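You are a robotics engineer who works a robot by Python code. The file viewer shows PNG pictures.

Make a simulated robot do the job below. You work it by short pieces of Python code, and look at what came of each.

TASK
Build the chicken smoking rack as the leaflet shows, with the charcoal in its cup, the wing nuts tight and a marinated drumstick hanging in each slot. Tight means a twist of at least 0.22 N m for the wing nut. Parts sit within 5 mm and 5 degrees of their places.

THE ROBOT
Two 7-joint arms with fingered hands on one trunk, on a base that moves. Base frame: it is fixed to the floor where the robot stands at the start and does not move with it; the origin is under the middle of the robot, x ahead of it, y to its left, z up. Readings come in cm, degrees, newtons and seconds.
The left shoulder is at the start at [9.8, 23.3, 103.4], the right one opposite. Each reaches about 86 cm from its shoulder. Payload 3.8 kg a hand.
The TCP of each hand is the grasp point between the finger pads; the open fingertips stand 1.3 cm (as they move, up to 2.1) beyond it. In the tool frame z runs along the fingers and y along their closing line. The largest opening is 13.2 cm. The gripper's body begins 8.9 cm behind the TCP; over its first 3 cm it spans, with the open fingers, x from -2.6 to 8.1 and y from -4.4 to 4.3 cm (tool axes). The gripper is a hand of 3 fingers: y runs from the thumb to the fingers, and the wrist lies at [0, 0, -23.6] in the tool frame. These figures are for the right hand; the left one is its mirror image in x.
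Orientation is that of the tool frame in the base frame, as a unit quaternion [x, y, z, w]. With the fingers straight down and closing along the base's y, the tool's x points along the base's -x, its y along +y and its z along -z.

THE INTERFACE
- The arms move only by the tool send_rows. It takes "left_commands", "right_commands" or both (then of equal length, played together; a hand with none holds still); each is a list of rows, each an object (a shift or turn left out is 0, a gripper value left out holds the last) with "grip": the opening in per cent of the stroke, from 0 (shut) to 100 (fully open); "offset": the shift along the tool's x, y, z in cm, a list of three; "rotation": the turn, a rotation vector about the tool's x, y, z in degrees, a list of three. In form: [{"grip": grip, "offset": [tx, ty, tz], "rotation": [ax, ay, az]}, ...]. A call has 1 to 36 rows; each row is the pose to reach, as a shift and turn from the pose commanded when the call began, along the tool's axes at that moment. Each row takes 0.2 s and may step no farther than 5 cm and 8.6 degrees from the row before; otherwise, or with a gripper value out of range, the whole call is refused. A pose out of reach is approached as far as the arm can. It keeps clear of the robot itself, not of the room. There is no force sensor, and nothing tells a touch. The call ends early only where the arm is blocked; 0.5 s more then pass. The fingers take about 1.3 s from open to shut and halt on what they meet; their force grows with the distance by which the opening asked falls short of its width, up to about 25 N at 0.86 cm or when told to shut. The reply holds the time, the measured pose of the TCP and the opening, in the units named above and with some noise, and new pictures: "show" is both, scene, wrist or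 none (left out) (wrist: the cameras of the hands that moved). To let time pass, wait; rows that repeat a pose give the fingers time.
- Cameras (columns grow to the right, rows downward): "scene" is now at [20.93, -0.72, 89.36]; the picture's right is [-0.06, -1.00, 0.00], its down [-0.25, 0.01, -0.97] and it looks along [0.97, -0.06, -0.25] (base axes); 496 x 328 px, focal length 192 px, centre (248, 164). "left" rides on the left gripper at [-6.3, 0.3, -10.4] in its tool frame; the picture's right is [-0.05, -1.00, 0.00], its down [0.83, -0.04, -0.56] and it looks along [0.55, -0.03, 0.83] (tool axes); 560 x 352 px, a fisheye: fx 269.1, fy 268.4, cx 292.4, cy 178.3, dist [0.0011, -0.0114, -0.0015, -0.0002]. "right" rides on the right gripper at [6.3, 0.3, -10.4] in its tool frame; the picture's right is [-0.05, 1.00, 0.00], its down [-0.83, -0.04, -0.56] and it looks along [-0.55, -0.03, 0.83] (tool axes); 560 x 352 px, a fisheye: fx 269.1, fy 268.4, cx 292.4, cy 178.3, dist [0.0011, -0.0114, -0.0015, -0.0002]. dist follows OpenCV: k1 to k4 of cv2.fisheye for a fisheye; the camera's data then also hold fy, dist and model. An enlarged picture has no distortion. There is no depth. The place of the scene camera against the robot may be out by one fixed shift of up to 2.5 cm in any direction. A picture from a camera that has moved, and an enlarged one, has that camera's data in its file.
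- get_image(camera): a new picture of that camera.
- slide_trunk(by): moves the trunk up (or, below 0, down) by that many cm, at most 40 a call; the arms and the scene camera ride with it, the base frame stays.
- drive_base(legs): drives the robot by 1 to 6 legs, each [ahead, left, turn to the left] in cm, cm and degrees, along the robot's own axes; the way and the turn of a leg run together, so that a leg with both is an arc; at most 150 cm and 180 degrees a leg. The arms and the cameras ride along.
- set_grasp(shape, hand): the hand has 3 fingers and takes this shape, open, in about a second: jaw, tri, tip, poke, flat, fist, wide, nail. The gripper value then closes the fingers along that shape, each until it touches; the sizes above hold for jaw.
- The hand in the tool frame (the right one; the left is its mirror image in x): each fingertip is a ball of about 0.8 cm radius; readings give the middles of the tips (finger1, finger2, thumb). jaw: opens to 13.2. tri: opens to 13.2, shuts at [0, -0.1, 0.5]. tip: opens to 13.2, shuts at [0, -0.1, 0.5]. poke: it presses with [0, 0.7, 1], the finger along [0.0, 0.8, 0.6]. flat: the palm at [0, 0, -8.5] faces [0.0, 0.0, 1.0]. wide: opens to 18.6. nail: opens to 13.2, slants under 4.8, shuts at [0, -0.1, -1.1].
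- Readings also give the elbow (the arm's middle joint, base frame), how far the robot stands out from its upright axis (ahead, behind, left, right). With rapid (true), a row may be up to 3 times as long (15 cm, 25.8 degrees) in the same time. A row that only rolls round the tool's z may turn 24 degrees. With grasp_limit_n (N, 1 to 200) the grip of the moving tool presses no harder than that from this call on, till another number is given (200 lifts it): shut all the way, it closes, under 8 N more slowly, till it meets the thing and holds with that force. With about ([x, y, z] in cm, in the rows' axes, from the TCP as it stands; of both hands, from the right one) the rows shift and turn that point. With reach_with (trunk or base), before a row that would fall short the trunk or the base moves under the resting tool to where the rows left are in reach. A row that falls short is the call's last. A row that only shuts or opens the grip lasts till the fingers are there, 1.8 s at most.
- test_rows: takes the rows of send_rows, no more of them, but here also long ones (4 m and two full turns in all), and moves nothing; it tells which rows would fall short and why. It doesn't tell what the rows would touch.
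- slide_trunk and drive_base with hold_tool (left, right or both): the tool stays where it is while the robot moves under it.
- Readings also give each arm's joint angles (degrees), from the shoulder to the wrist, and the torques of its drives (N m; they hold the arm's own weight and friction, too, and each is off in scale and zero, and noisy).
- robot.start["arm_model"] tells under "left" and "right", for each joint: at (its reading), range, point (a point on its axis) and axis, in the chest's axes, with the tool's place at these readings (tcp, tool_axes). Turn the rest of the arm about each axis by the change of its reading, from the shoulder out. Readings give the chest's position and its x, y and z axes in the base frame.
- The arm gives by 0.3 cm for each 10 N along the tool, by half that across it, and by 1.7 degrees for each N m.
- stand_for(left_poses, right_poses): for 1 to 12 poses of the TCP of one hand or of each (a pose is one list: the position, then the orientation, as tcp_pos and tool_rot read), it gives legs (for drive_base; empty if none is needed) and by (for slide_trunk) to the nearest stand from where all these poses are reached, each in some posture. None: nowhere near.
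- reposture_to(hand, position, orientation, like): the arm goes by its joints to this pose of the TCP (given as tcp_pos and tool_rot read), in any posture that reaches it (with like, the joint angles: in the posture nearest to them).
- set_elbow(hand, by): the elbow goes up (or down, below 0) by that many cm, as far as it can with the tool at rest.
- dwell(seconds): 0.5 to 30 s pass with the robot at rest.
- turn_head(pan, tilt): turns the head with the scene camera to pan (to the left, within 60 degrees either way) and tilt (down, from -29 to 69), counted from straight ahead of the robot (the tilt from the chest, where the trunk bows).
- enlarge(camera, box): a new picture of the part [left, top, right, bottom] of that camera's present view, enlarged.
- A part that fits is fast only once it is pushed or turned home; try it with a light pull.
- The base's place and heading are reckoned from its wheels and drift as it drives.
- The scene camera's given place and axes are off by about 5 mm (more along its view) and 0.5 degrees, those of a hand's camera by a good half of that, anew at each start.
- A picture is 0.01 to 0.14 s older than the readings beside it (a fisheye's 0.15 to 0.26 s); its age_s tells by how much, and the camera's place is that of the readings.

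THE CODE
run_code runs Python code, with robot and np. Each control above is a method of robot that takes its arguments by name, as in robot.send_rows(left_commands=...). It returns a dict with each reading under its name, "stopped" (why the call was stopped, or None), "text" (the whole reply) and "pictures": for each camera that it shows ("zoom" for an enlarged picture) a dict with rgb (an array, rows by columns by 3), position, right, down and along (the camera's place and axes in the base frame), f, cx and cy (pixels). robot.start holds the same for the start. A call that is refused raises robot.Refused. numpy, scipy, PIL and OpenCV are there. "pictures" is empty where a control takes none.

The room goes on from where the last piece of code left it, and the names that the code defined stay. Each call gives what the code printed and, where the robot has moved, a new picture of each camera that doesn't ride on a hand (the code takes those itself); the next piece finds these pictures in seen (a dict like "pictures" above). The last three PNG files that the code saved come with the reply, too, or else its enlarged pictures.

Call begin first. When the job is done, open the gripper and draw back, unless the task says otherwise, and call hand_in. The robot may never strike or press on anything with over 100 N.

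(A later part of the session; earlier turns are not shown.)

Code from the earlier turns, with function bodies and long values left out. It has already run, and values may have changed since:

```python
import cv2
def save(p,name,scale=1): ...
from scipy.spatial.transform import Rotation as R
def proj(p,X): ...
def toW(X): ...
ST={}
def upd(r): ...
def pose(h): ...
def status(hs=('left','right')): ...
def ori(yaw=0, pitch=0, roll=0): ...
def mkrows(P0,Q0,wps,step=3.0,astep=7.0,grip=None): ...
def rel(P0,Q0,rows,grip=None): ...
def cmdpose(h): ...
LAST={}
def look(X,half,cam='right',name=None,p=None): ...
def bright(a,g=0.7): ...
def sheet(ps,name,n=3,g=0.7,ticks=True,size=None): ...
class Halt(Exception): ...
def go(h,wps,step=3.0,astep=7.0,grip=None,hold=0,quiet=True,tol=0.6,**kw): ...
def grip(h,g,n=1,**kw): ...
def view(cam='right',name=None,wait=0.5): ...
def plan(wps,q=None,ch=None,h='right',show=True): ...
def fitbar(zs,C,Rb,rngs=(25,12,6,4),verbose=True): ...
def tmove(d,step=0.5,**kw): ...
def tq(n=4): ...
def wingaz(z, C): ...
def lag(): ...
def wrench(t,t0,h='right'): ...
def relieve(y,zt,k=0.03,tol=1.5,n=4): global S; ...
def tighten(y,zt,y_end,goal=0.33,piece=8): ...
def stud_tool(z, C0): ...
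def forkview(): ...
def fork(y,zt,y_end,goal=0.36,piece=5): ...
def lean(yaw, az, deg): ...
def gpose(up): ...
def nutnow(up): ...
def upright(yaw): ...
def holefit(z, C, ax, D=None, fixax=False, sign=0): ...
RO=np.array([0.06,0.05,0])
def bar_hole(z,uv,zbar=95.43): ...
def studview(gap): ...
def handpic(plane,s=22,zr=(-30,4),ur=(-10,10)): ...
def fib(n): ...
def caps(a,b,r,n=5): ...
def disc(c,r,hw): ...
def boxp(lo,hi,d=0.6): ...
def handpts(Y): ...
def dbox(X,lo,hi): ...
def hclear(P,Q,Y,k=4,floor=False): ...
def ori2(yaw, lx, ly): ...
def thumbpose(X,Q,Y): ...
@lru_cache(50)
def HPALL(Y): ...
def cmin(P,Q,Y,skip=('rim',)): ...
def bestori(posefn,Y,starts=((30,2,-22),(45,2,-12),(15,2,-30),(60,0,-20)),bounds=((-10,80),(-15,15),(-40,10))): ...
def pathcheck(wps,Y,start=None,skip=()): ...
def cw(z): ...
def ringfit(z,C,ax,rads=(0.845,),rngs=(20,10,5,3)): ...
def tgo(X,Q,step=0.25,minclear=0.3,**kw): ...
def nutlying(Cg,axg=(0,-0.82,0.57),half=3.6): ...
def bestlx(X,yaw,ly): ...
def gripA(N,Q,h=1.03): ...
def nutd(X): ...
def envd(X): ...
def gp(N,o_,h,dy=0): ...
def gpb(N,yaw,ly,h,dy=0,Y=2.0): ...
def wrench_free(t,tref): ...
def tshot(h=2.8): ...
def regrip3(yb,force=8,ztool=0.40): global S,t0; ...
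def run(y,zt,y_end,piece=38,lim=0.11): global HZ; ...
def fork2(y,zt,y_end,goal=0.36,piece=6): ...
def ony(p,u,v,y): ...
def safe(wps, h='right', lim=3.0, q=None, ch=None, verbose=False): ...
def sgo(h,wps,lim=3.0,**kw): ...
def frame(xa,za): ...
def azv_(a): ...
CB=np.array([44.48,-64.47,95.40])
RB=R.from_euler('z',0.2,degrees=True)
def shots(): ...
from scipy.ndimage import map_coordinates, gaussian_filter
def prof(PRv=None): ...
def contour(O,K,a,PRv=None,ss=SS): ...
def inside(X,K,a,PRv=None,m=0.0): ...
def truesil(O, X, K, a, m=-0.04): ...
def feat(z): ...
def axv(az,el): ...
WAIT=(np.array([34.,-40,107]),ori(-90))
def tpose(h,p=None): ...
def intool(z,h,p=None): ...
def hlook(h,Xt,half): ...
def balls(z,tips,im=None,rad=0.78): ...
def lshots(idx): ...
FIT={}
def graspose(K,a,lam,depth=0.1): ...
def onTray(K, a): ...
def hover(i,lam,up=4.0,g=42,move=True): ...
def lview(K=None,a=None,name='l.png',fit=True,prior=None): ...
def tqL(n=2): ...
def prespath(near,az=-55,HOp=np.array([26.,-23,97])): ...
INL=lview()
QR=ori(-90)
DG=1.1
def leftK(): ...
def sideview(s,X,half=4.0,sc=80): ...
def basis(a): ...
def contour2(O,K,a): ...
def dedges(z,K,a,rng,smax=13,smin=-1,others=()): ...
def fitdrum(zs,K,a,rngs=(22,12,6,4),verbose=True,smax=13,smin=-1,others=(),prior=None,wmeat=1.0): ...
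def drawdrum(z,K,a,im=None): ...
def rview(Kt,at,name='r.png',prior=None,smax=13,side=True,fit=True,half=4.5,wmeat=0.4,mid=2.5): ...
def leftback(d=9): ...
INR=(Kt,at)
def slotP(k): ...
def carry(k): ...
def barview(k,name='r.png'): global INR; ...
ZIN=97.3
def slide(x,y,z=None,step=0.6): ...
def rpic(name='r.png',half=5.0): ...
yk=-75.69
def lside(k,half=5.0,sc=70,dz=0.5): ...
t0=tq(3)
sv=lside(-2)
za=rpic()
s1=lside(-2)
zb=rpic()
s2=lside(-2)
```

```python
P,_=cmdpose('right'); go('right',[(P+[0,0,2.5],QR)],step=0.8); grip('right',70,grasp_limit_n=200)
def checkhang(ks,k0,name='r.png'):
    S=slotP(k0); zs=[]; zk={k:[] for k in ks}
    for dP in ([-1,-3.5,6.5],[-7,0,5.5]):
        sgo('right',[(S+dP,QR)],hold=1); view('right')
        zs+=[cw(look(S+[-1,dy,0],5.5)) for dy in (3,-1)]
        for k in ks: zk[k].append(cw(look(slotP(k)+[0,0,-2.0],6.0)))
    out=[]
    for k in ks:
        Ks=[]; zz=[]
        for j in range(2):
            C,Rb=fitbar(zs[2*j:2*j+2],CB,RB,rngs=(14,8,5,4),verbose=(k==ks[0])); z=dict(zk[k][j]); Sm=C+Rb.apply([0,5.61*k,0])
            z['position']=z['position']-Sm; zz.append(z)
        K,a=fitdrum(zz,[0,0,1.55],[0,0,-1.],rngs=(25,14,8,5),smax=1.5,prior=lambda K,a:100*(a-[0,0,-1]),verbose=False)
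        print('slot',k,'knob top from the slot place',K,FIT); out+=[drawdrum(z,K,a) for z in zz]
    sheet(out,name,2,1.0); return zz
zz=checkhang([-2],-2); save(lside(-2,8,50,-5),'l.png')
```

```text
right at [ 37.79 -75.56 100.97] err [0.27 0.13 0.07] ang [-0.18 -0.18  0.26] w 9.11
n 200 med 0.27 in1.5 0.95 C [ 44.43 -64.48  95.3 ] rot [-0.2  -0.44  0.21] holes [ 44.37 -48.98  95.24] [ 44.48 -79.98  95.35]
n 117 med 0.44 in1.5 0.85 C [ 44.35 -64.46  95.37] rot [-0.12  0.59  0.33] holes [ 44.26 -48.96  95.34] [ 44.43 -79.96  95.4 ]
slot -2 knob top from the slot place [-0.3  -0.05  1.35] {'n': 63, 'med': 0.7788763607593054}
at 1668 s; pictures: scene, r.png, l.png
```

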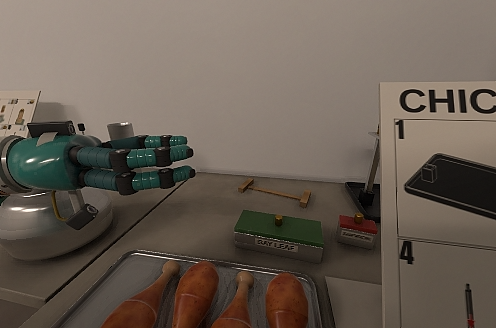

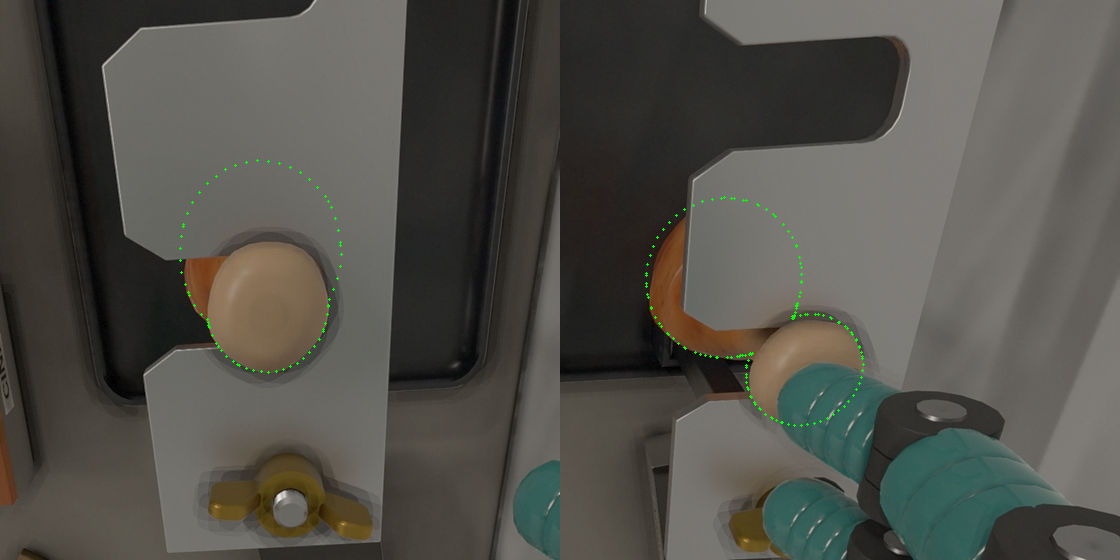

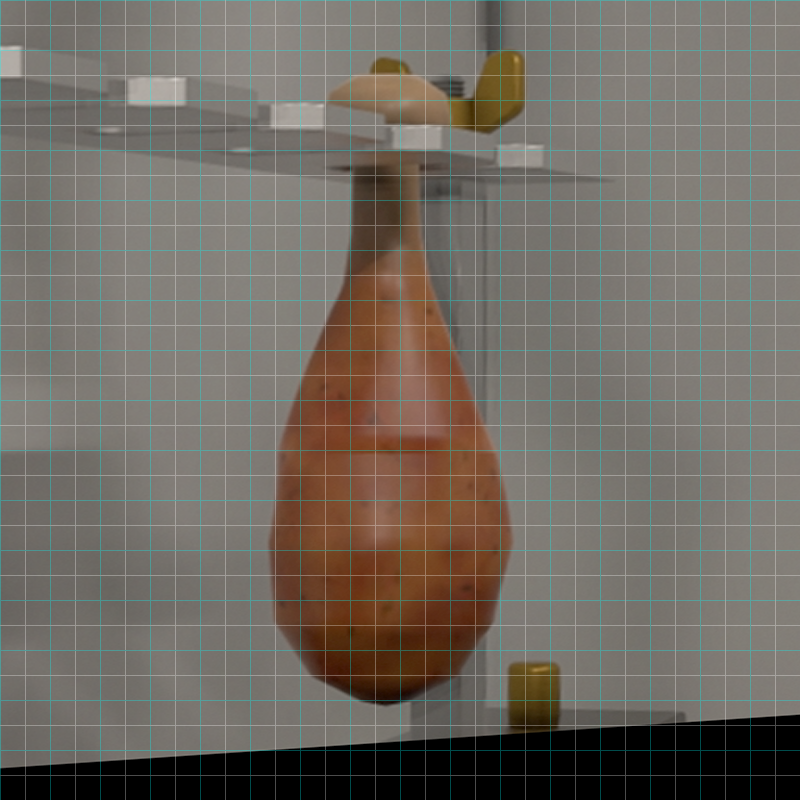

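```python
HOP=np.array([26.,-23,97])
def rwait():
    P,_=cmdpose('right'); sgo('right',[((P[0],P[1],104),QR),((36,-46,108),QR),WAIT],step=4)
def lreturn(near,tgt):
    P0,_=cmdpose('left'); up=np.array([tgt[0],min(max(tgt[1],-22),-8),96.]); w=[]
    for f in (0.75,0.5,0.25,0.0): w.append((up+(P0-up)*f,ori(-60*f,8+82*f,180*f*near)))
    sgo('left',w,step=3,astep=8,grip=42)
rwait(); lreturn(1,(10,-13.5)); status(['left'])
def onTray(K,a):
    M=K+9.2*a; M[2]=80.55; h=np.r_[a[:2]/np.linalg.norm(a[:2])*np.cos(np.radians(6.3)),np.sin(np.radians(6.3))]
    return M-9.2*h,h
Kw,aw=hover(1,4)
```

```text
t 1675.6 base [-23.76 -34.94] 25.1 chest [-24.26 -35.33 117.33] trunk [-46.8, 1.3]
left [  9.74 -13.54  95.89] x [-0.99  0.   -0.13] y [0. 1. 0.] z [ 0.13  0.   -0.99] w 5.57 jaw
   q [97.0, 48.9, -76.7, 118.0, -93.5, 81.4, -25.1] elbow [ -9.13  11.75 121.64] tq [12.91, 3.66, 6.18, 0.03, -0.16, 0.06, 0.21]
n 171 med 1.0 mean -0.01 K [-9.28 -0.28  4.41] a [ 1.    0.02 -0.  ] meat [-0.09 -0.12  4.38]
in commanded terms: meat [ 10.   -13.71  80.53] a [-0.99  0.    0.11] shift [ 0.14 -0.12 -0.02]
at 1678 s; pictures: scene, l.png
```

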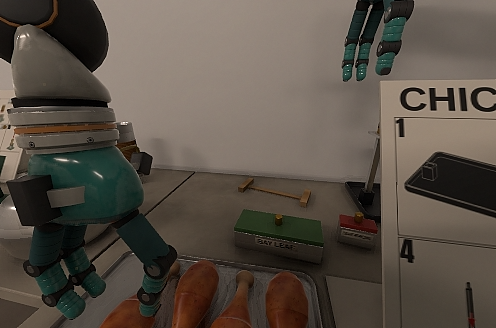

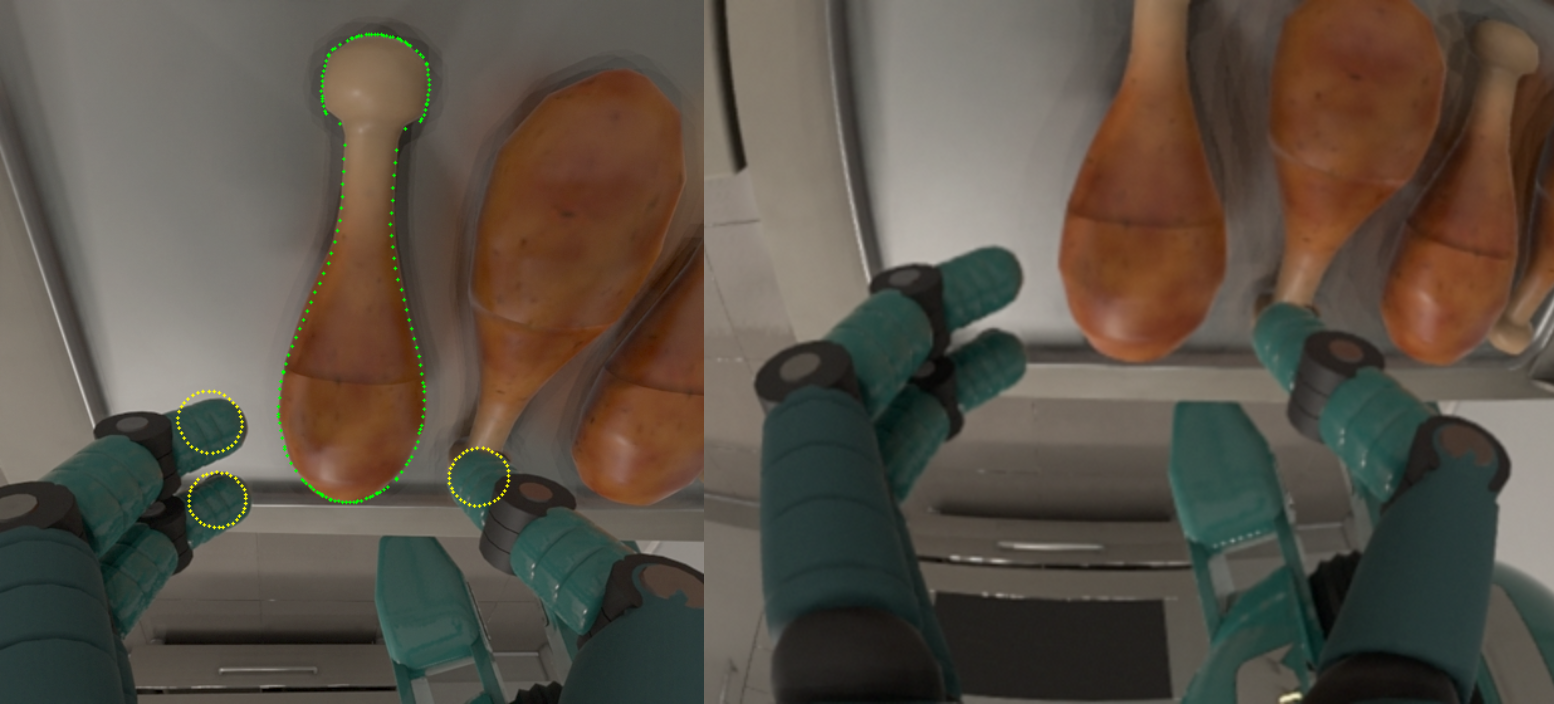

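```python
def pick(Kw,aw,lam,depth=0.15):
    global INL
    assert FIT['n']>60 and FIT['med']<2
    P,Q=graspose(Kw,aw,lam,depth); zt=Q.apply([0,0,1.])
    sgo('left',[(P-2.5*zt,Q)],step=1,hold=1,lim=1.0); t0=tqL()
    sgo('left',[(P,Q)],step=0.6,hold=1,lim=1.0); f=wrench(tqL(),t0,'left'); print('force',f)
    INL=lview(Q.inv().apply(Kw-P),Q.inv().apply(aw),name='l0.png'); M=INL[0]+9.2*INL[1]
    if abs(f[2])>4 or abs(M[1])>0.3 or abs(M[0])>0.5 or M[2]>0.9: raise Halt('look first')
    print('w',grip('left',0,grasp_limit_n=12)); upd(robot.dwell(seconds=0.5)); print(ST['left_grip_width'],ST['left_fingertips'])
    go('left',[(P-2.0*zt,Q)],step=0.7,hold=1); upd(robot.dwell(seconds=1))
    INL=lview(); print(ST['left_grip_width'])
pick(Kw,aw,4)
```

```text
left at [  9.97 -13.42  80.56] err [-0.12  0.27 -0.28] ang [0.02 0.15 0.27] w 5.57
force [-0.06  0.17 -0.1   0.02]
n 176 med 0.55 mean 0.0 K [-9.07 -0.04  0.52] a [ 1.    0.01 -0.03] meat [0.13 0.03 0.28]
w 4.25
4.23 [[-1.18, 2.76, 0.54], [1.17, 2.84, 0.5], [-0.02, -2.93, 0.35]]
n 175 med 0.91 mean 0.26 K [-9.08 -0.1   0.82] a [ 1.    0.03 -0.07] meat [0.09 0.13 0.21]
4.22
at 1687 s; pictures: scene, l0.png, l.png
```

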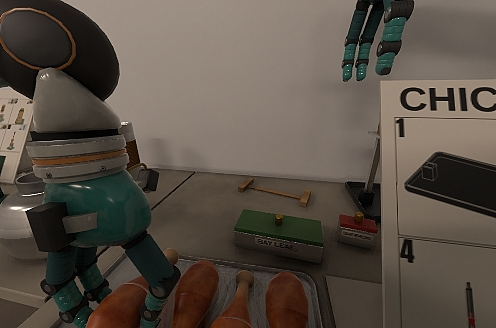

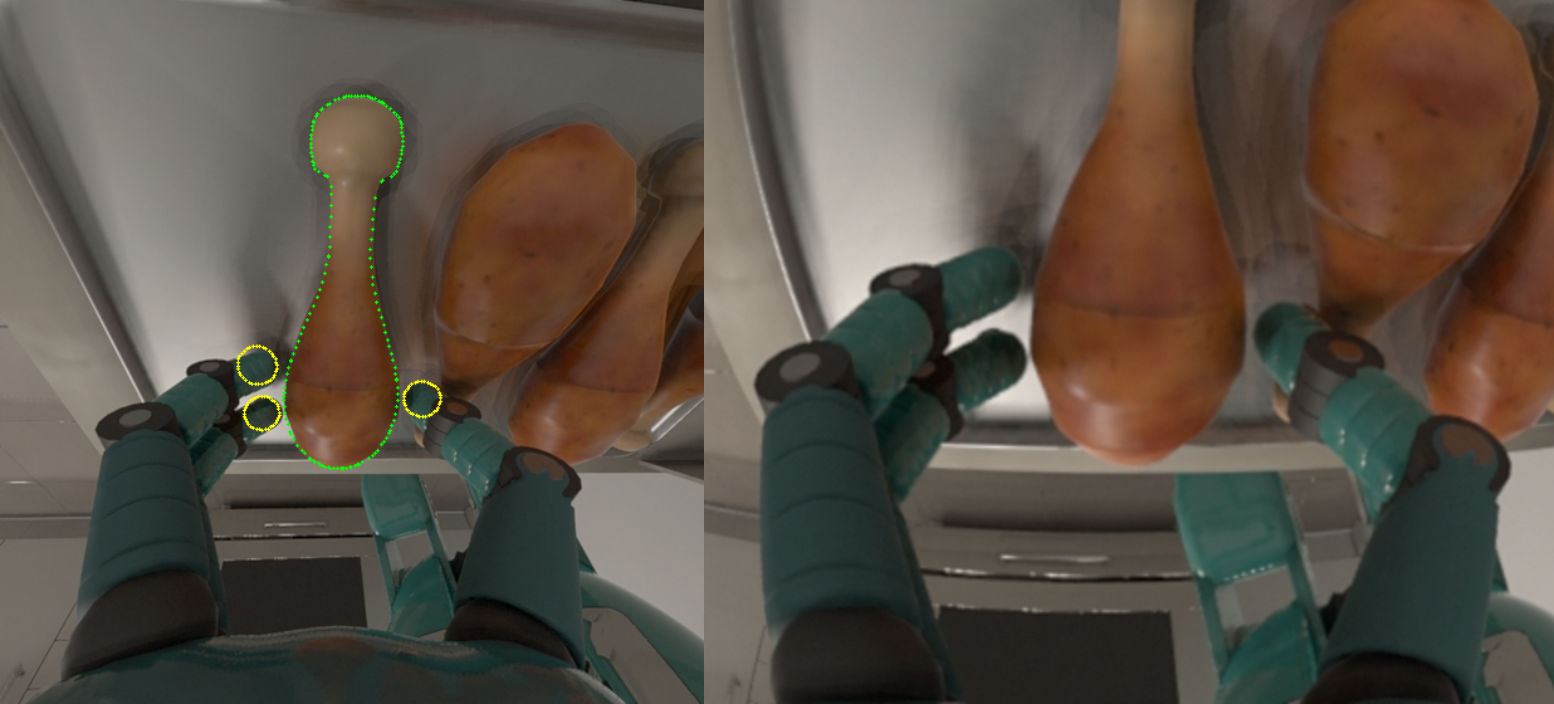

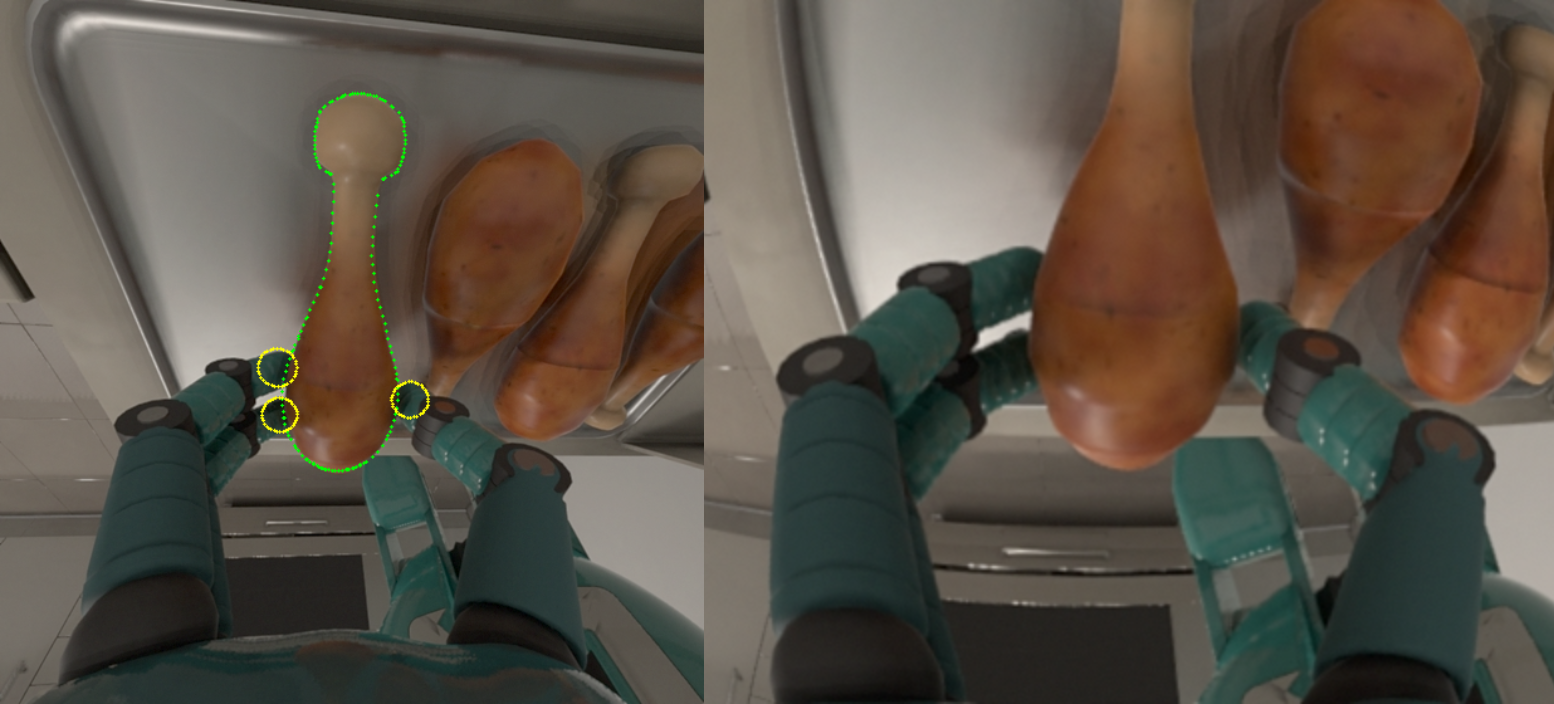

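```python
for az in (-30,-40,-50,-60):
    print(az); w=prespath(0,az); q=plan(w[1:],h='left')
```

```text
-30
[ 10.3 -13.6  95. ] q [ 97.  48. -78. 117. -95.  80. -25.] err 0.0 clr [47.  20.6 17.5 19.2] elbow [ -8.6  11.8 121.5] wrist [  7.  -13.6 118.4]
[ 14.2 -15.9  95.5] q [  94.   49.  -78.  126. -118.   72.  -21.] err 0.0 clr [48.6 24.  15.1 17.1] elbow [ -9.3  12.6 119.7] wrist [  3.  -14.4 116.3]
[ 18.2 -18.3  96. ] q [  84.   49.  -78.  129. -147.   62.  -18.] err 0.0 clr [48.4 24.1 13.2 15.8] elbow [-10.8  13.6 115. ] wrist [  0.9 -13.7 111.5]
[ 22.1 -20.6  96.5] q [  47.   34.  -48.  122. -163.   50.  -53.] err 0.0 clr [45.6 22.9 12.  15.1] elbow [-18.    8.7  96.1] wrist [  1.6 -12.2 104.8]
[ 26. -23.  97.] q [  40.   26.  -45.  106. -163.   15.  -68.] err 0.0 clr [42.6 20.8 11.7 14.7] elbow [-19.4   4.5  92. ] wrist [  5.5 -11.2  97. ]
-40
[ 10.3 -13.6  95. ] q [ 97.  48. -78. 117. -95.  80. -25.] err 0.0 clr [47.  20.6 17.5 19.2] elbow [ -8.6  11.8 121.5] wrist [  7.  -13.6 118.4]
[ 14.2 -15.9  95.5] q [  93.   50.  -78.  126. -118.   70.  -24.] err 0.0 clr [48.6 24.1 15.1 17.1] elbow [ -9.6  12.9 119.7] wrist [  3.1 -14.  116.3]
[ 18.2 -18.3  96. ] q [  83.   51.  -77.  128. -144.   56.  -25.] err 0.0 clr [48.8 24.9 13.3 16.1] elbow [-11.9  14.4 115. ] wrist [  1.4 -12.2 111.5]
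[ 22.1 -20.6  96.5] q [  63.   47.  -65.  120. -163.   34.  -37.] err 0.0 clr [48.3 24.7 12.1 15.9] elbow [-15.6  13.9 105.3] wrist [  2.9  -9.6 104.8]
[ 26. -23.  97.] q [  53.   37.  -58.  101. -163.    1.  -53.] err 0.0 clr [46.  23.7 11.8 16. ] elbow [-16.3   9.7  98.4] wrist [ 7.9 -7.8 97. ]
-50
[ 10.3 -13.6  95. ] q [ 97.  48. -78. 117. -95.  80. -25.] err 0.0 clr [47.  20.6 17.5 19.2] elbow [ -8.6  11.8 121.5] wrist [  7.  -13.6 118.4]
[ 14.2 -15.9  95.5] q [  93.   50.  -78.  126. -117.   69.  -27.] err 0.0 clr [48.7 24.3 15.1 17. ] elbow [-10.   13.2 119.7] wrist [  3.2 -13.5 116.3]
[ 18.2 -18.3  96. ] q [  82.   53.  -76.  127. -140.   50.  -32.] err 0.0 clr [48.9 25.4 13.3 16.4] elbow [-12.8  15.  115.2] wrist [  2.  -10.7 111.5]
[ 22.1 -20.6  96.5] q [  70.   51.  -72.  116. -156.   21.  -40.] err 0.0 clr [48.8 26.2 12.1 16.5] elbow [-15.1  15.1 109. ] wrist [  4.5  -7.2 104.8]
[ 26. -23.  97.] q [  64.   41.  -70.   93. -162.  -15.  -45.] err 0.0 clr [46.7 26.2 11.8 17.1] elbow [-13.3  11.5 103.6] wrist [10.8 -4.9 97. ]
-60
[ 10.3 -13.6  95. ] q [ 97.  48. -78. 117. -95.  80. -25.] err 0.0 clr [47.  20.6 17.5 19.2] elbow [ -8.6  11.8 121.5] wrist [  7.  -13.6 118.4]
[ 14.2 -15.9  95.5] q [  93.   51.  -77.  125. -116.   68.  -30.] err 0.0 clr [48.7 24.4 15.1 17. ] elbow [-10.3  13.4 119.7] wrist [  3.3 -13.  116.3]
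[ 18.2 -18.3  96. ] q [  82.   55.  -76.  125. -135.   45.  -41.] err 0.0 clr [49.1 26.  13.3 16.6] elbow [-13.5  15.5 115.5] wrist [  2.7  -9.4 111.5]
[ 22.1 -20.6  96.5] q [  77.   53.  -80.  111. -141.    9.  -52.] err 0.0 clr [49.  27.3 12.1 17. ] elbow [-14.1  15.4 112.5] wrist [  6.4  -5.  104.8]
[ 26. -23.  97.] q [  78.   41.  -88.   83. -149.  -33.  -48.] err 0.0 clr [46.4 28.1 11.8 18. ] elbow [ -9.3  11.  109.7] wrist [14.2 -2.5 97. ]
at 1687 s; pictures: none, as the robot has not moved
```

```python
def present(near):
    global INL
    w=prespath(near,-60,HOP); Qf=w[-1][1]; a=Qf.apply(INL[1]); fix=R.align_vectors([[0,0,-1.]],[a])[0]; print('tilt fix',np.degrees(fix.as_rotvec()))
    if near==0: fix=R.from_rotvec(0.7*fix.as_rotvec())
    assert np.degrees(fix.magnitude())<8
    w[-1]=(w[-1][0],fix*Qf); safe(w,'left',lim=0.5)
    P0,Q0=cmdpose('left'); t=robot.test_rows(left_commands=rel(P0,Q0,mkrows(P0,Q0,w,5,12),None)); print(t['text'][:400])
    return w
w=present(0)
```

```text
tilt fix [-3.98 -0.66  0.  ]
every row is in reach
left fingertips at the last pose, as now bent (base frame): [[75.9, 11.1, 97.9], [76.0, 11.1, 95.5], [75.0, 5.4, 96.8]]
at 1687 s; pictures: scene
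```

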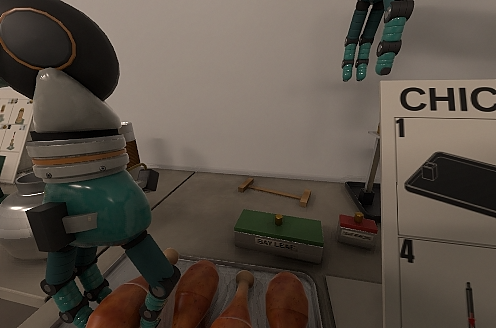

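```python
def dopresent(w):
    global INL
    go('left',w[:2],step=2.5)
    for wp in w[2:]:
        go('left',[wp],step=2,astep=6); print(ST['left_joint angles'],toW(ST['left_elbow']),ST['left_grip_width'])
    INL=lview(); Kw,aw=leftK(); print('knob',Kw,aw.round(3))
    view('scene',wait=0); X=Kw+[0,0.3,-3.5]; s=look(X,9,cam='scene'); save(sideview(s,X,8,50),'s.png')
dopresent(w)
```

```text
left at [ 10.05 -13.46  94.8 ] err [-0.25  0.09 -0.2 ] ang [-0.07  0.15  0.07] w 4.22
[93.2, 51.8, -77.9, 125.8, -115.6, 67.2, -30.2] [-10.31  13.29 120.01] 4.22
left at [ 17.89 -18.03  95.71] err [-0.27  0.25 -0.29] ang [ 0.26  0.09 -0.02] w 4.22
[82.5, 55.3, -76.5, 125.4, -134.9, 44.9, -40.6] [-13.25  15.55 115.7 ] 4.22
[76.3, 53.8, -79.3, 111.8, -138.7, 9.1, -55.0] [-14.26  15.53 112.05] 4.2
left at [ 25.86 -22.8   96.8 ] err [-0.14  0.2  -0.2 ] ang [-0.02  0.11 -0.19] w 4.2
[78.5, 40.3, -90.3, 82.0, -143.1, -37.3, -51.8] [ -9.14  10.52 109.6 ] 4.2
n 155 med 0.7 mean 0.06 K [-9.11 -0.13  0.58] a [ 1.    0.01 -0.04] meat [0.09 0.01 0.19]
knob [ 25.98 -22.88 105.91] [-0.   -0.01 -1.  ]
at 1695 s; pictures: scene, l.png, s.png
```

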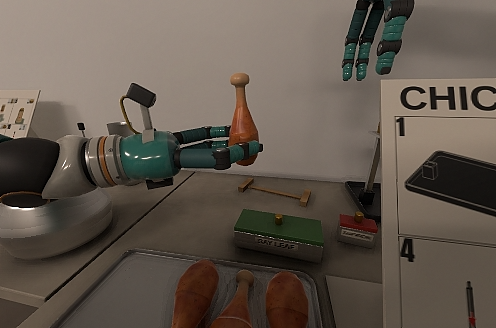

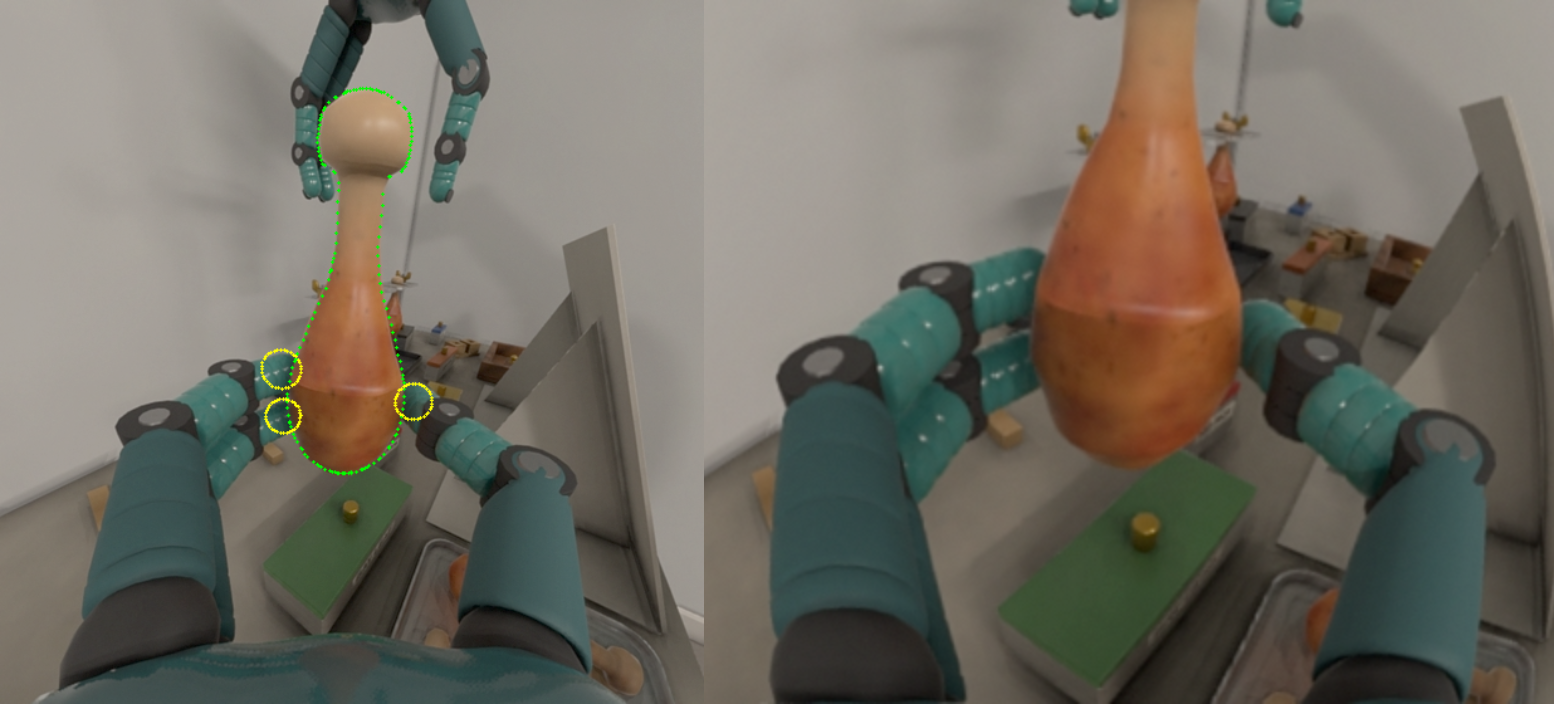

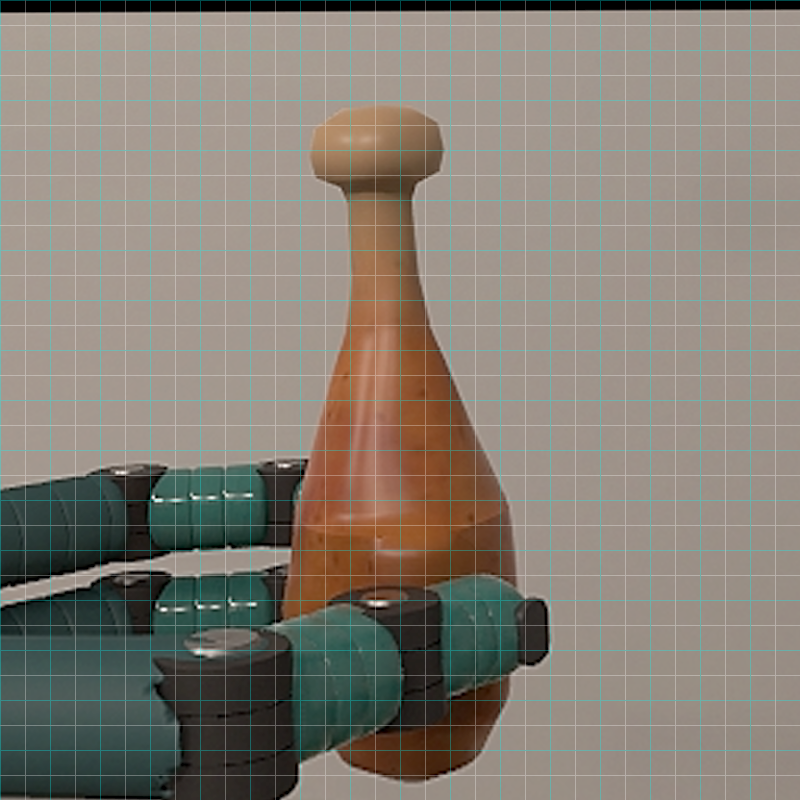

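```python
def headaxis():
    # lateral offsets of the neck and the meat in the rectified head view -> tilt across the view
    Kw,aw=leftK(); view('scene',wait=0); X=Kw+[0,0.3,-3.5]; s=look(X,9,cam='scene')
    d=Kw-s['position']; d[2]=0; d/=np.linalg.norm(d); rt=np.array([d[1],-d[0],0])
    s2=dict(s); s2['position']=s['position']+[0,0,-2.0]
    K,a=fitdrum([s2],Kw+[0,0.6,0.2],aw,rngs=(30,20,10,6,4),prior=lambda K,a:[20*((K-Kw)@d),300*((a-aw)@d)])
    save(np.hstack([sideview(s,X,8,40),cv2.resize(drawdrum(s2,K,a),(968,640))]),'s.png')
    return K,a,rt
def straighten():
    global INL
    K,a,rt=headaxis(); assert FIT['n']>50 and FIT['med']<2
    P,Q=cmdpose('left'); Kw,aw=leftK(); zt=Q.apply([0,0,1.])
    t=((a-aw)@rt)/(zt@rt); an=aw+t*zt; an/=np.linalg.norm(an); M=INL[0]+9.2*INL[1]; al=Q.inv().apply(an); INL=(M-9.2*al,al)
    fix=R.align_vectors([[0,0,-1.]],[an])[0]; print('fix',np.degrees(fix.as_rotvec()),'in hand',INL)
    assert np.degrees(fix.magnitude())<7
    if np.degrees(fix.magnitude())>0.7: sgo('left',[(P,fix*Q)],astep=2,hold=1)
    print(headaxis()[:2])
straighten()
```

```text
n 103 med 0.37 mean 0.5 K [ 25.86 -22.11 106.27] a [ 0.   -0.03 -1.  ] meat [ 25.88 -22.4   97.07]
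fix [1.75 0.63 0.  ] in hand (array([-9.11, -0.1 ,  0.32]), array([ 1.  ,  0.01, -0.01]))
left at [ 25.8 -22.8  96.7] err [-0.2  0.2 -0.3] ang [ 0.23 -0.13  0.13] w 4.2
n 107 med 0.49 mean 0.28 K [ 25.74 -22.38 106.23] a [ 0.01 -0.06 -1.  ] meat [ 25.86 -22.92  97.04]
(array([ 25.74, -22.38, 106.23]), array([ 0.01, -0.06, -1.  ]))
at 1695 s; pictures: scene, s.png
```

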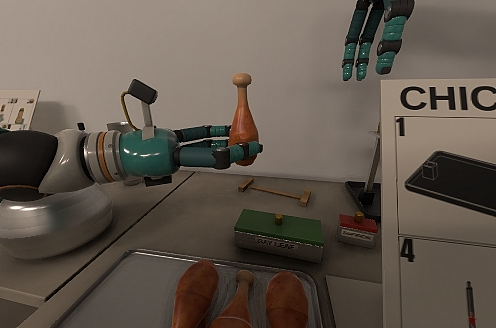

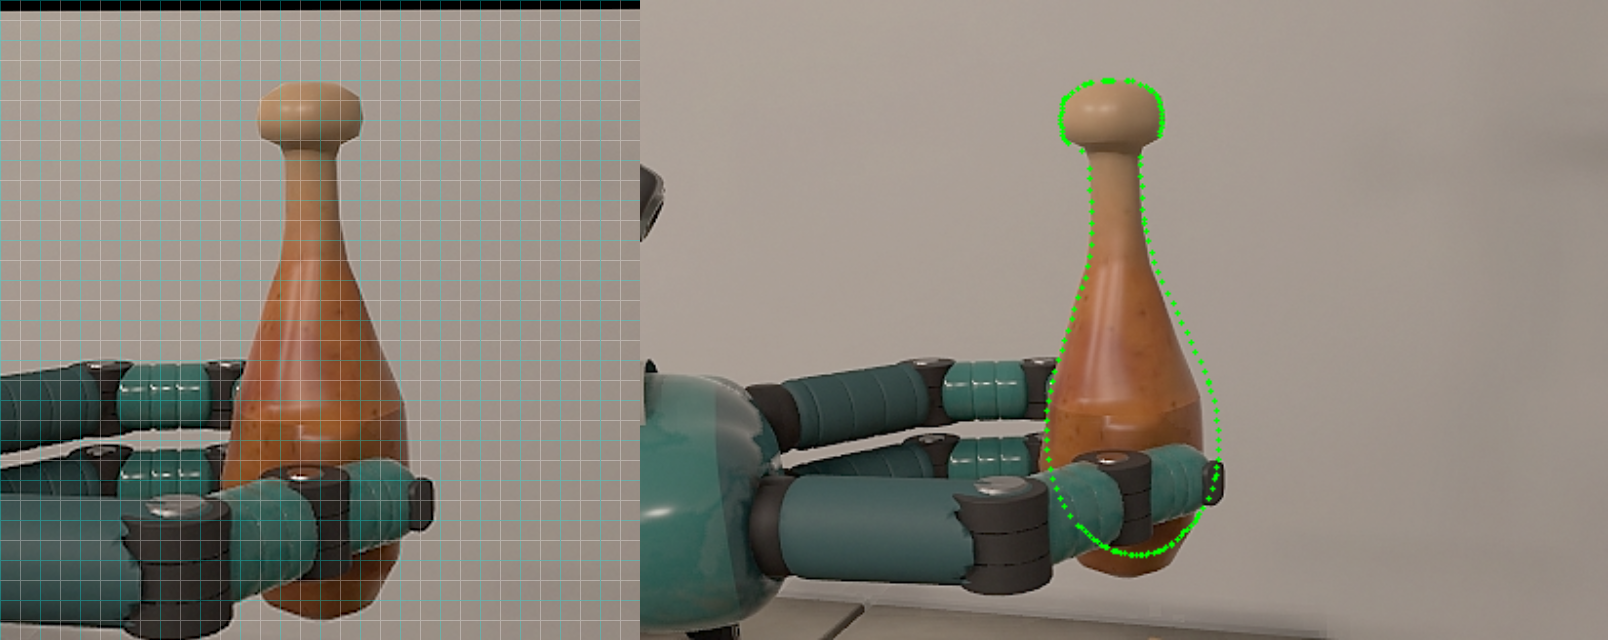

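```python
PS=np.array([0,0.02,0.1,0.40,0.90,1.31,1.52,1.8,3.25,4.0,4.6,5.5,6.5,7.5,8.4,9.2,10.2,11.2,12.0,12.45,12.6])
PR=np.array([0,0.48,0.72,1.15,1.245,1.15,0.75,0.65,0.66,0.80,0.96,1.31,1.71,2.10,2.32,2.39,2.29,1.94,1.32,0.7,0])
def sidemeas():
    # knob top and nail bottoms in the rectified head view (100 px per apparent cm)
    s=LAST['side']; X=LAST['sideX']; half=3.5; sc=100
    d=X-s['position']; d[2]=0; d/=np.linalg.norm(d); rt=np.array([d[1],-d[0],0]); n=700; t=(np.arange(n)+.5)/sc-half
    uv=proj(s,X+t[None,:,None]*rt-t[:,None,None]*np.array([0,0,1.])).astype(np.float32)
    c=gaussian_filter(cv2.remap(s['rgb'],uv[...,0]-.5,uv[...,1]-.5,cv2.INTER_CUBIC).astype(float),(1,1,0))
    ft=(c[...,0]-c[...,2])/(c.sum(-1)+30); wall=np.median(ft[400:,:40]); kn=(ft>wall+0.05)&(c.mean(-1)>55)
    rows=np.nonzero(kn.sum(1)>50)[0]; top=rows[0]; band=kn[top+70:top+110]; cols=np.nonzero(band.mean(0)>0.5)[0]
    return top,cols[0],cols[-1]
def rview(Kt,at,name='r.png',prior=None,smax=13,side=True,fit=True,half=4.5,wmeat=0.3,mid=2.5):
    view('right'); z=hlook('right',Kt+mid*at,half); z=dict(z); z['position']=z['position']-RO
    if fit: Kt,at=fitdrum([z],Kt,at,rngs=(30,16,8,5),prior=prior,smax=smax,wmeat=wmeat)
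    im=balls(z,np.array(ST['right_fingertips'])-RO,drawdrum(z,Kt,at)); ims=[cv2.resize(im,(int(700*im.shape[1]/im.shape[0]),700))]
    if side:
        view('scene',wait=0); P,Q=pose('right'); X=P+Q.apply(Kt)+[0,0.4,1.6]; s=look(X,5.5,cam='scene'); LAST['side']=s; LAST['sideX']=X
        ims.append(sideview(s,X,3.5,100))
    save(np.hstack(ims),name); LAST['rz']=z
    return Kt,at
def rhover():
    Kw,aw=leftK(); PG=Kw+np.array([-0.4,0.1,-DG+0.47-0.3]); print(Kw,aw.round(3))
    sgo('right',[((32,-34,112),QR),(PG+[0,0,6.5],QR),(PG+[0,0,4.5],QR)],grip=35,hold=1)
    Pc,Qc=cmdpose('right'); Kt,at=np.array([0,0.15,4.2]),Qc.inv().apply(aw)
    Kt,_=rview(Kt,at,prior=lambda K,a:100*(a-at),side=False)
    assert abs(Kt[0])<1 and abs(Kt[1])<1 and Kt[2]>3.2 and FIT['n']>30
    tmove([Kt[0]-0.05,Kt[1]-0.12,Kt[2]-2.2],step=1)
    return rview(np.array([0.05,0.12,2.2]),at,prior=lambda K,a:100*(a-at))
Kt,at=rhover(); print(sidemeas())
```

```text
[ 25.88 -23.   105.82] [ 0.  0. -1.]
n 35 med 0.49 mean 0.24 K [0.44 0.26 3.15] a [-0.    0.01  1.  ] meat [ 0.42  0.3  12.35]
Traceback (most recent call last):
  File "code272", line 29, in <module>
    Kt,at=rhover(); print(sidemeas())
          ~~~~~~^^
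  File "code272", line 26, in rhover
    assert abs(Kt[0])<1 and abs(Kt[1])<1 and Kt[2]>3.2 and FIT['n']>30
           ^^^^^^^^^^^^^^^^^^^^^^^^^^^^^^^^^^^^^^^^^^^^^^^^^^^^^^^^^^^
AssertionError
at 1698 s; pictures: scene, r.png
```

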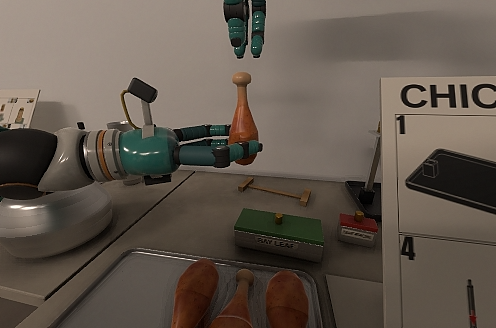

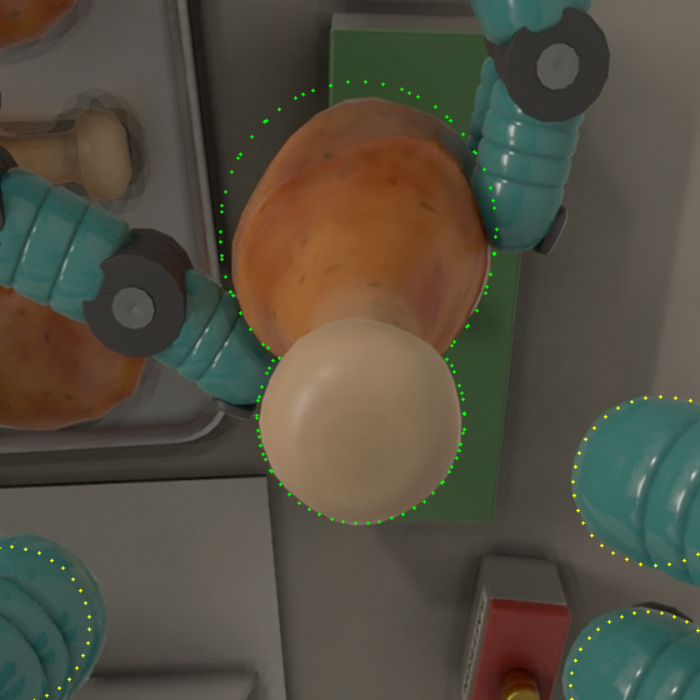

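```python
tmove([0,0,1.0]); at=np.array([0,0.01,1.])
Kt,at=rview(np.array([0.2,0.25,2.7]),at,prior=lambda K,a:np.r_[60*(K[2]-2.7),100*(a-at)]); print(sidemeas())
```

```text
n 69 med 1.22 mean -0.47 K [0.21 0.21 2.67] a [-0.01  0.01  1.  ] meat [ 0.1   0.31 11.87]
(np.int64(244), np.int64(231), np.int64(493))
at 1699 s; pictures: scene, r.png
```

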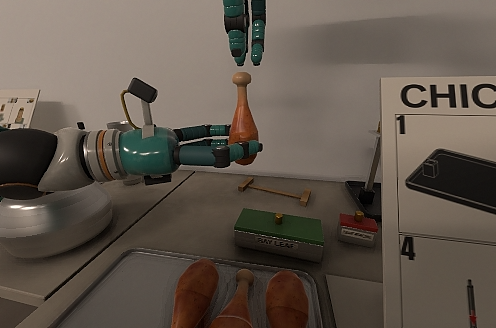

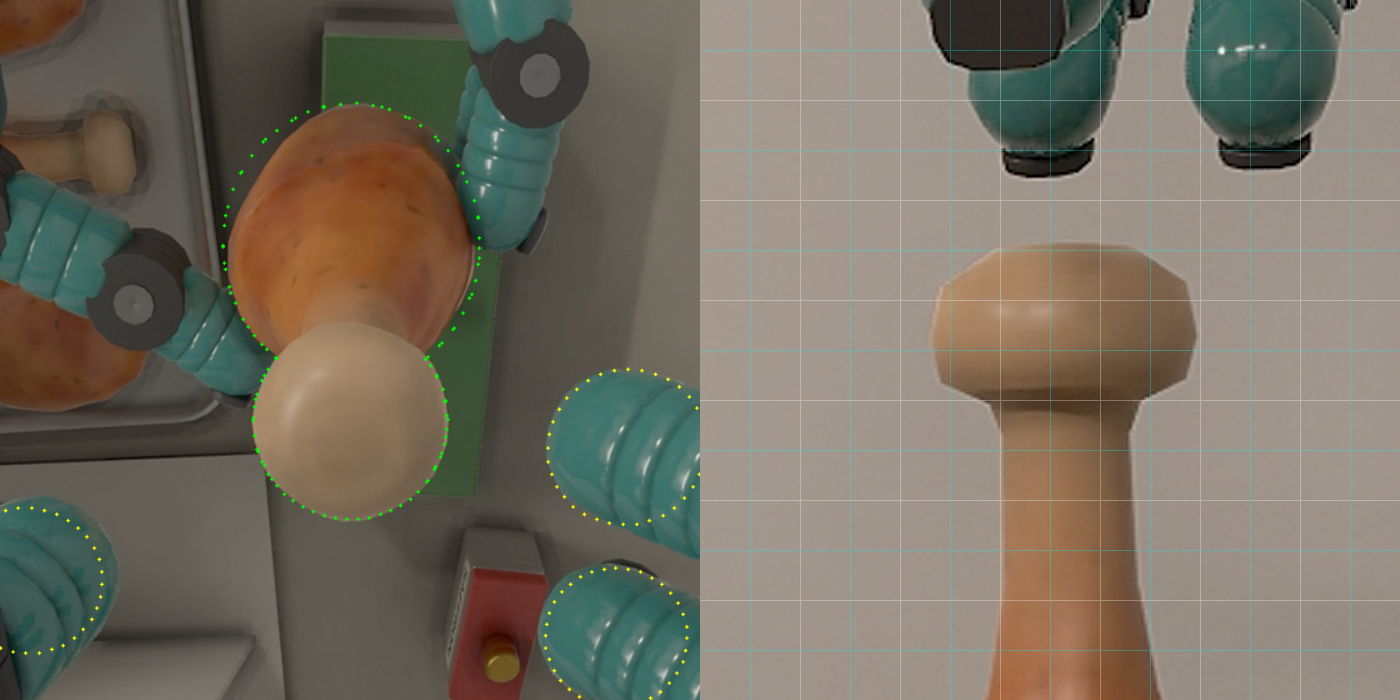

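```python
tmove([0.30,0.08,0.6]); tmove([0,0,2.48],step=0.7)
def rgrasped(z0=-0.62,wa=50):
    return rview(np.array([0,0.12,z0]),np.array([0,0,1.]),prior=lambda K,a:np.r_[60*(K[2]-z0),wa*(a-[0,0,1])],mid=2.0)
Kt,at=rgrasped()
```

```text
n 81 med 1.08 mean 0.68 K [ 0.07  0.23 -0.6 ] a [-0.03  0.02  1.  ] meat [-0.16  0.39  8.6 ]
at 1702 s; pictures: scene, r.png
```

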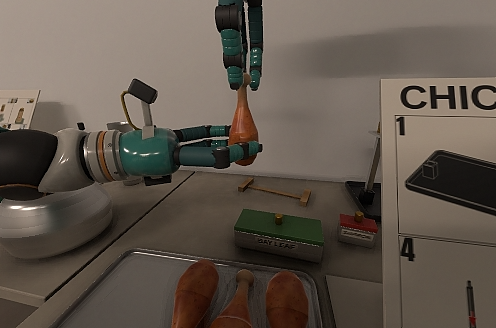

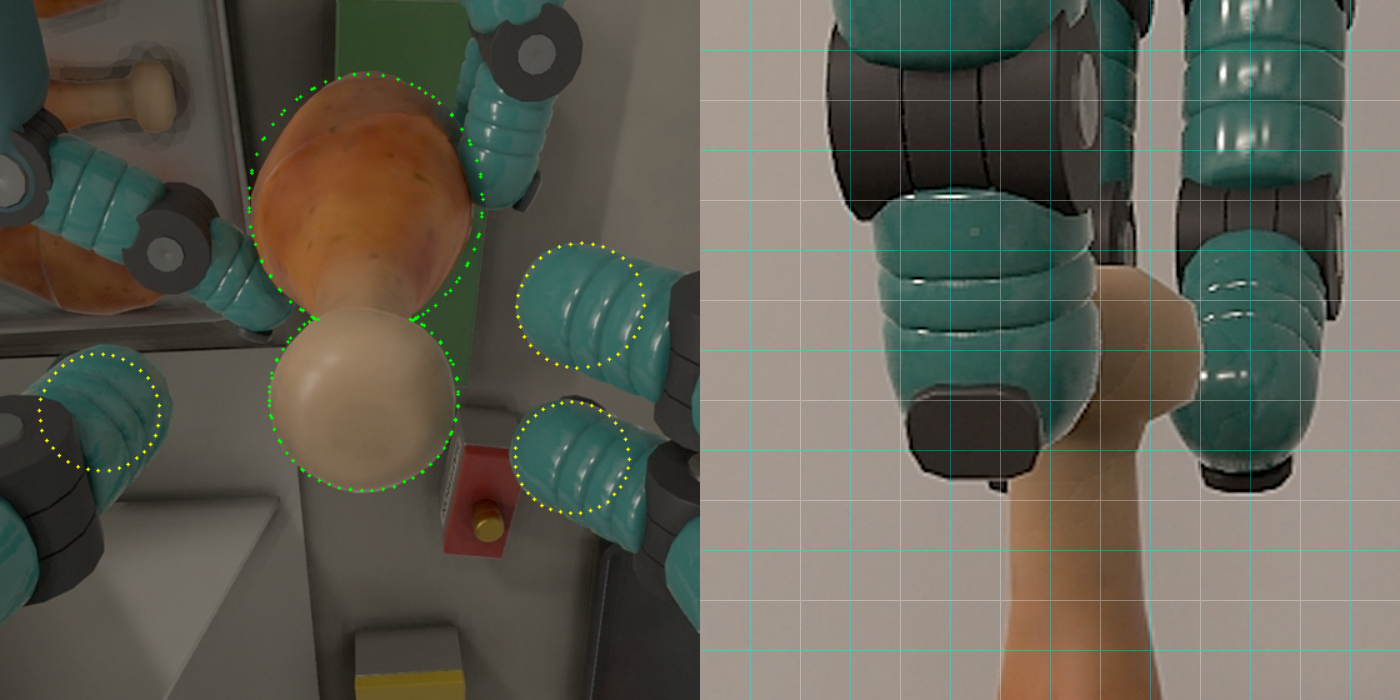

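```python
tmove([0.06,0.08,0])
def rclose():
    print('w',grip('right',0,grasp_limit_n=10)); upd(robot.dwell(seconds=0.5)); print(ST['right_grip_width'],ST['right_fingertips'],ST['left_grip_width'])
    return rgrasped()
Kt,at=rclose()
```

```text
w 1.71
1.63 [[1.19, 1.69, 0.46], [-1.17, 1.64, 0.5], [0.0, -1.62, 0.46]] 4.19
n 67 med 0.9 mean 0.26 K [ 0.07  0.12 -0.61] a [-0.03  0.02  1.  ] meat [-0.23  0.32  8.58]
at 1706 s; pictures: scene, r.png
```

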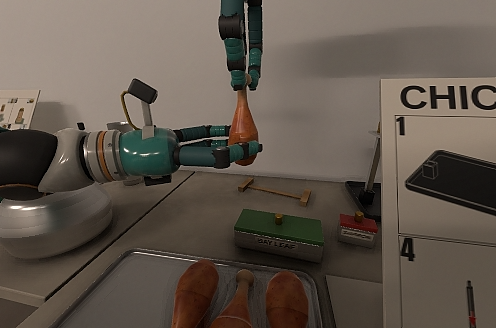

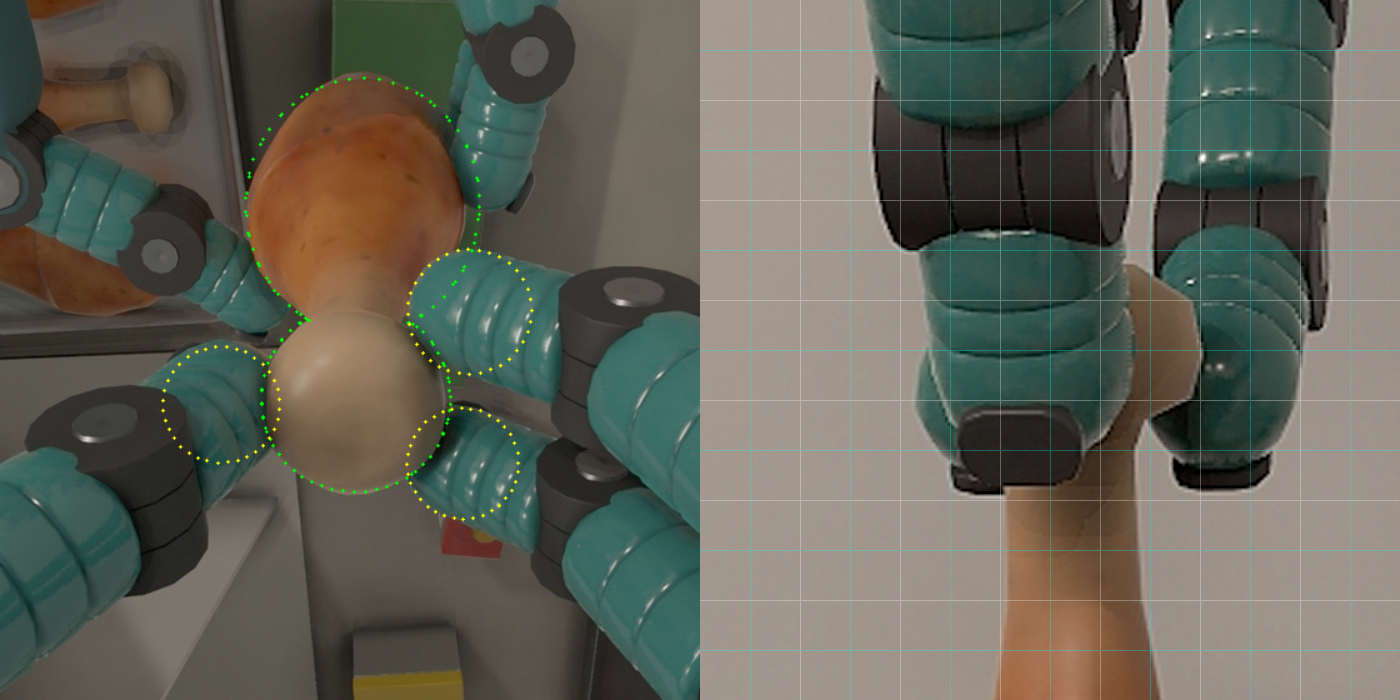

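```python
def handoff():
    global INR
    w0=ST['right_grip_width']; print('left',grip('left',65)); upd(robot.dwell(seconds=1.0)); print(ST['right_grip_width'],ST['right_fingertips'])
    if abs(ST['right_grip_width']-w0)>0.25: raise Halt('width changed')
    leftback(); INR=rgrasped(-0.62,20)
handoff(); carry(-1); print(ST['right_grip_width'],ST['right_fingertips'])
Sm,neck=barview(-1,'r1.png')
```

```text
left 8.31
1.63 [[1.19, 1.69, 0.46], [-1.17, 1.64, 0.5], [0.0, -1.62, 0.46]]
n 73 med 1.32 mean -0.52 K [ 0.04  0.14 -0.61] a [-0.01 -0.    1.  ] meat [-0.08  0.11  8.59]
1.66 [[1.19, 1.69, 0.46], [-1.11, 1.47, 0.47], [0.0, -1.62, 0.46]]
n 81 med 1.29 mean -0.47 K [ 0.07  0.16 -0.6 ] a [-0.02 -0.01  1.  ] meat [-0.08  0.09  8.6 ]
n 108 med 0.43 in1.5 0.87 C [ 44.38 -64.53  95.2 ] rot [-0.81 -4.2  -0.28] holes [ 44.47 -49.04  94.98] [ 44.3  -80.03  95.41]
slot [ 44.35 -70.14  95.27] model [ 44.5  -70.08  95.4 ] neck [ 39.34 -70.06  96.05] tcp [ 39.2  -70.08  98.3 ]
at 1718 s; pictures: scene, r.png, r0.png, r1.png
```

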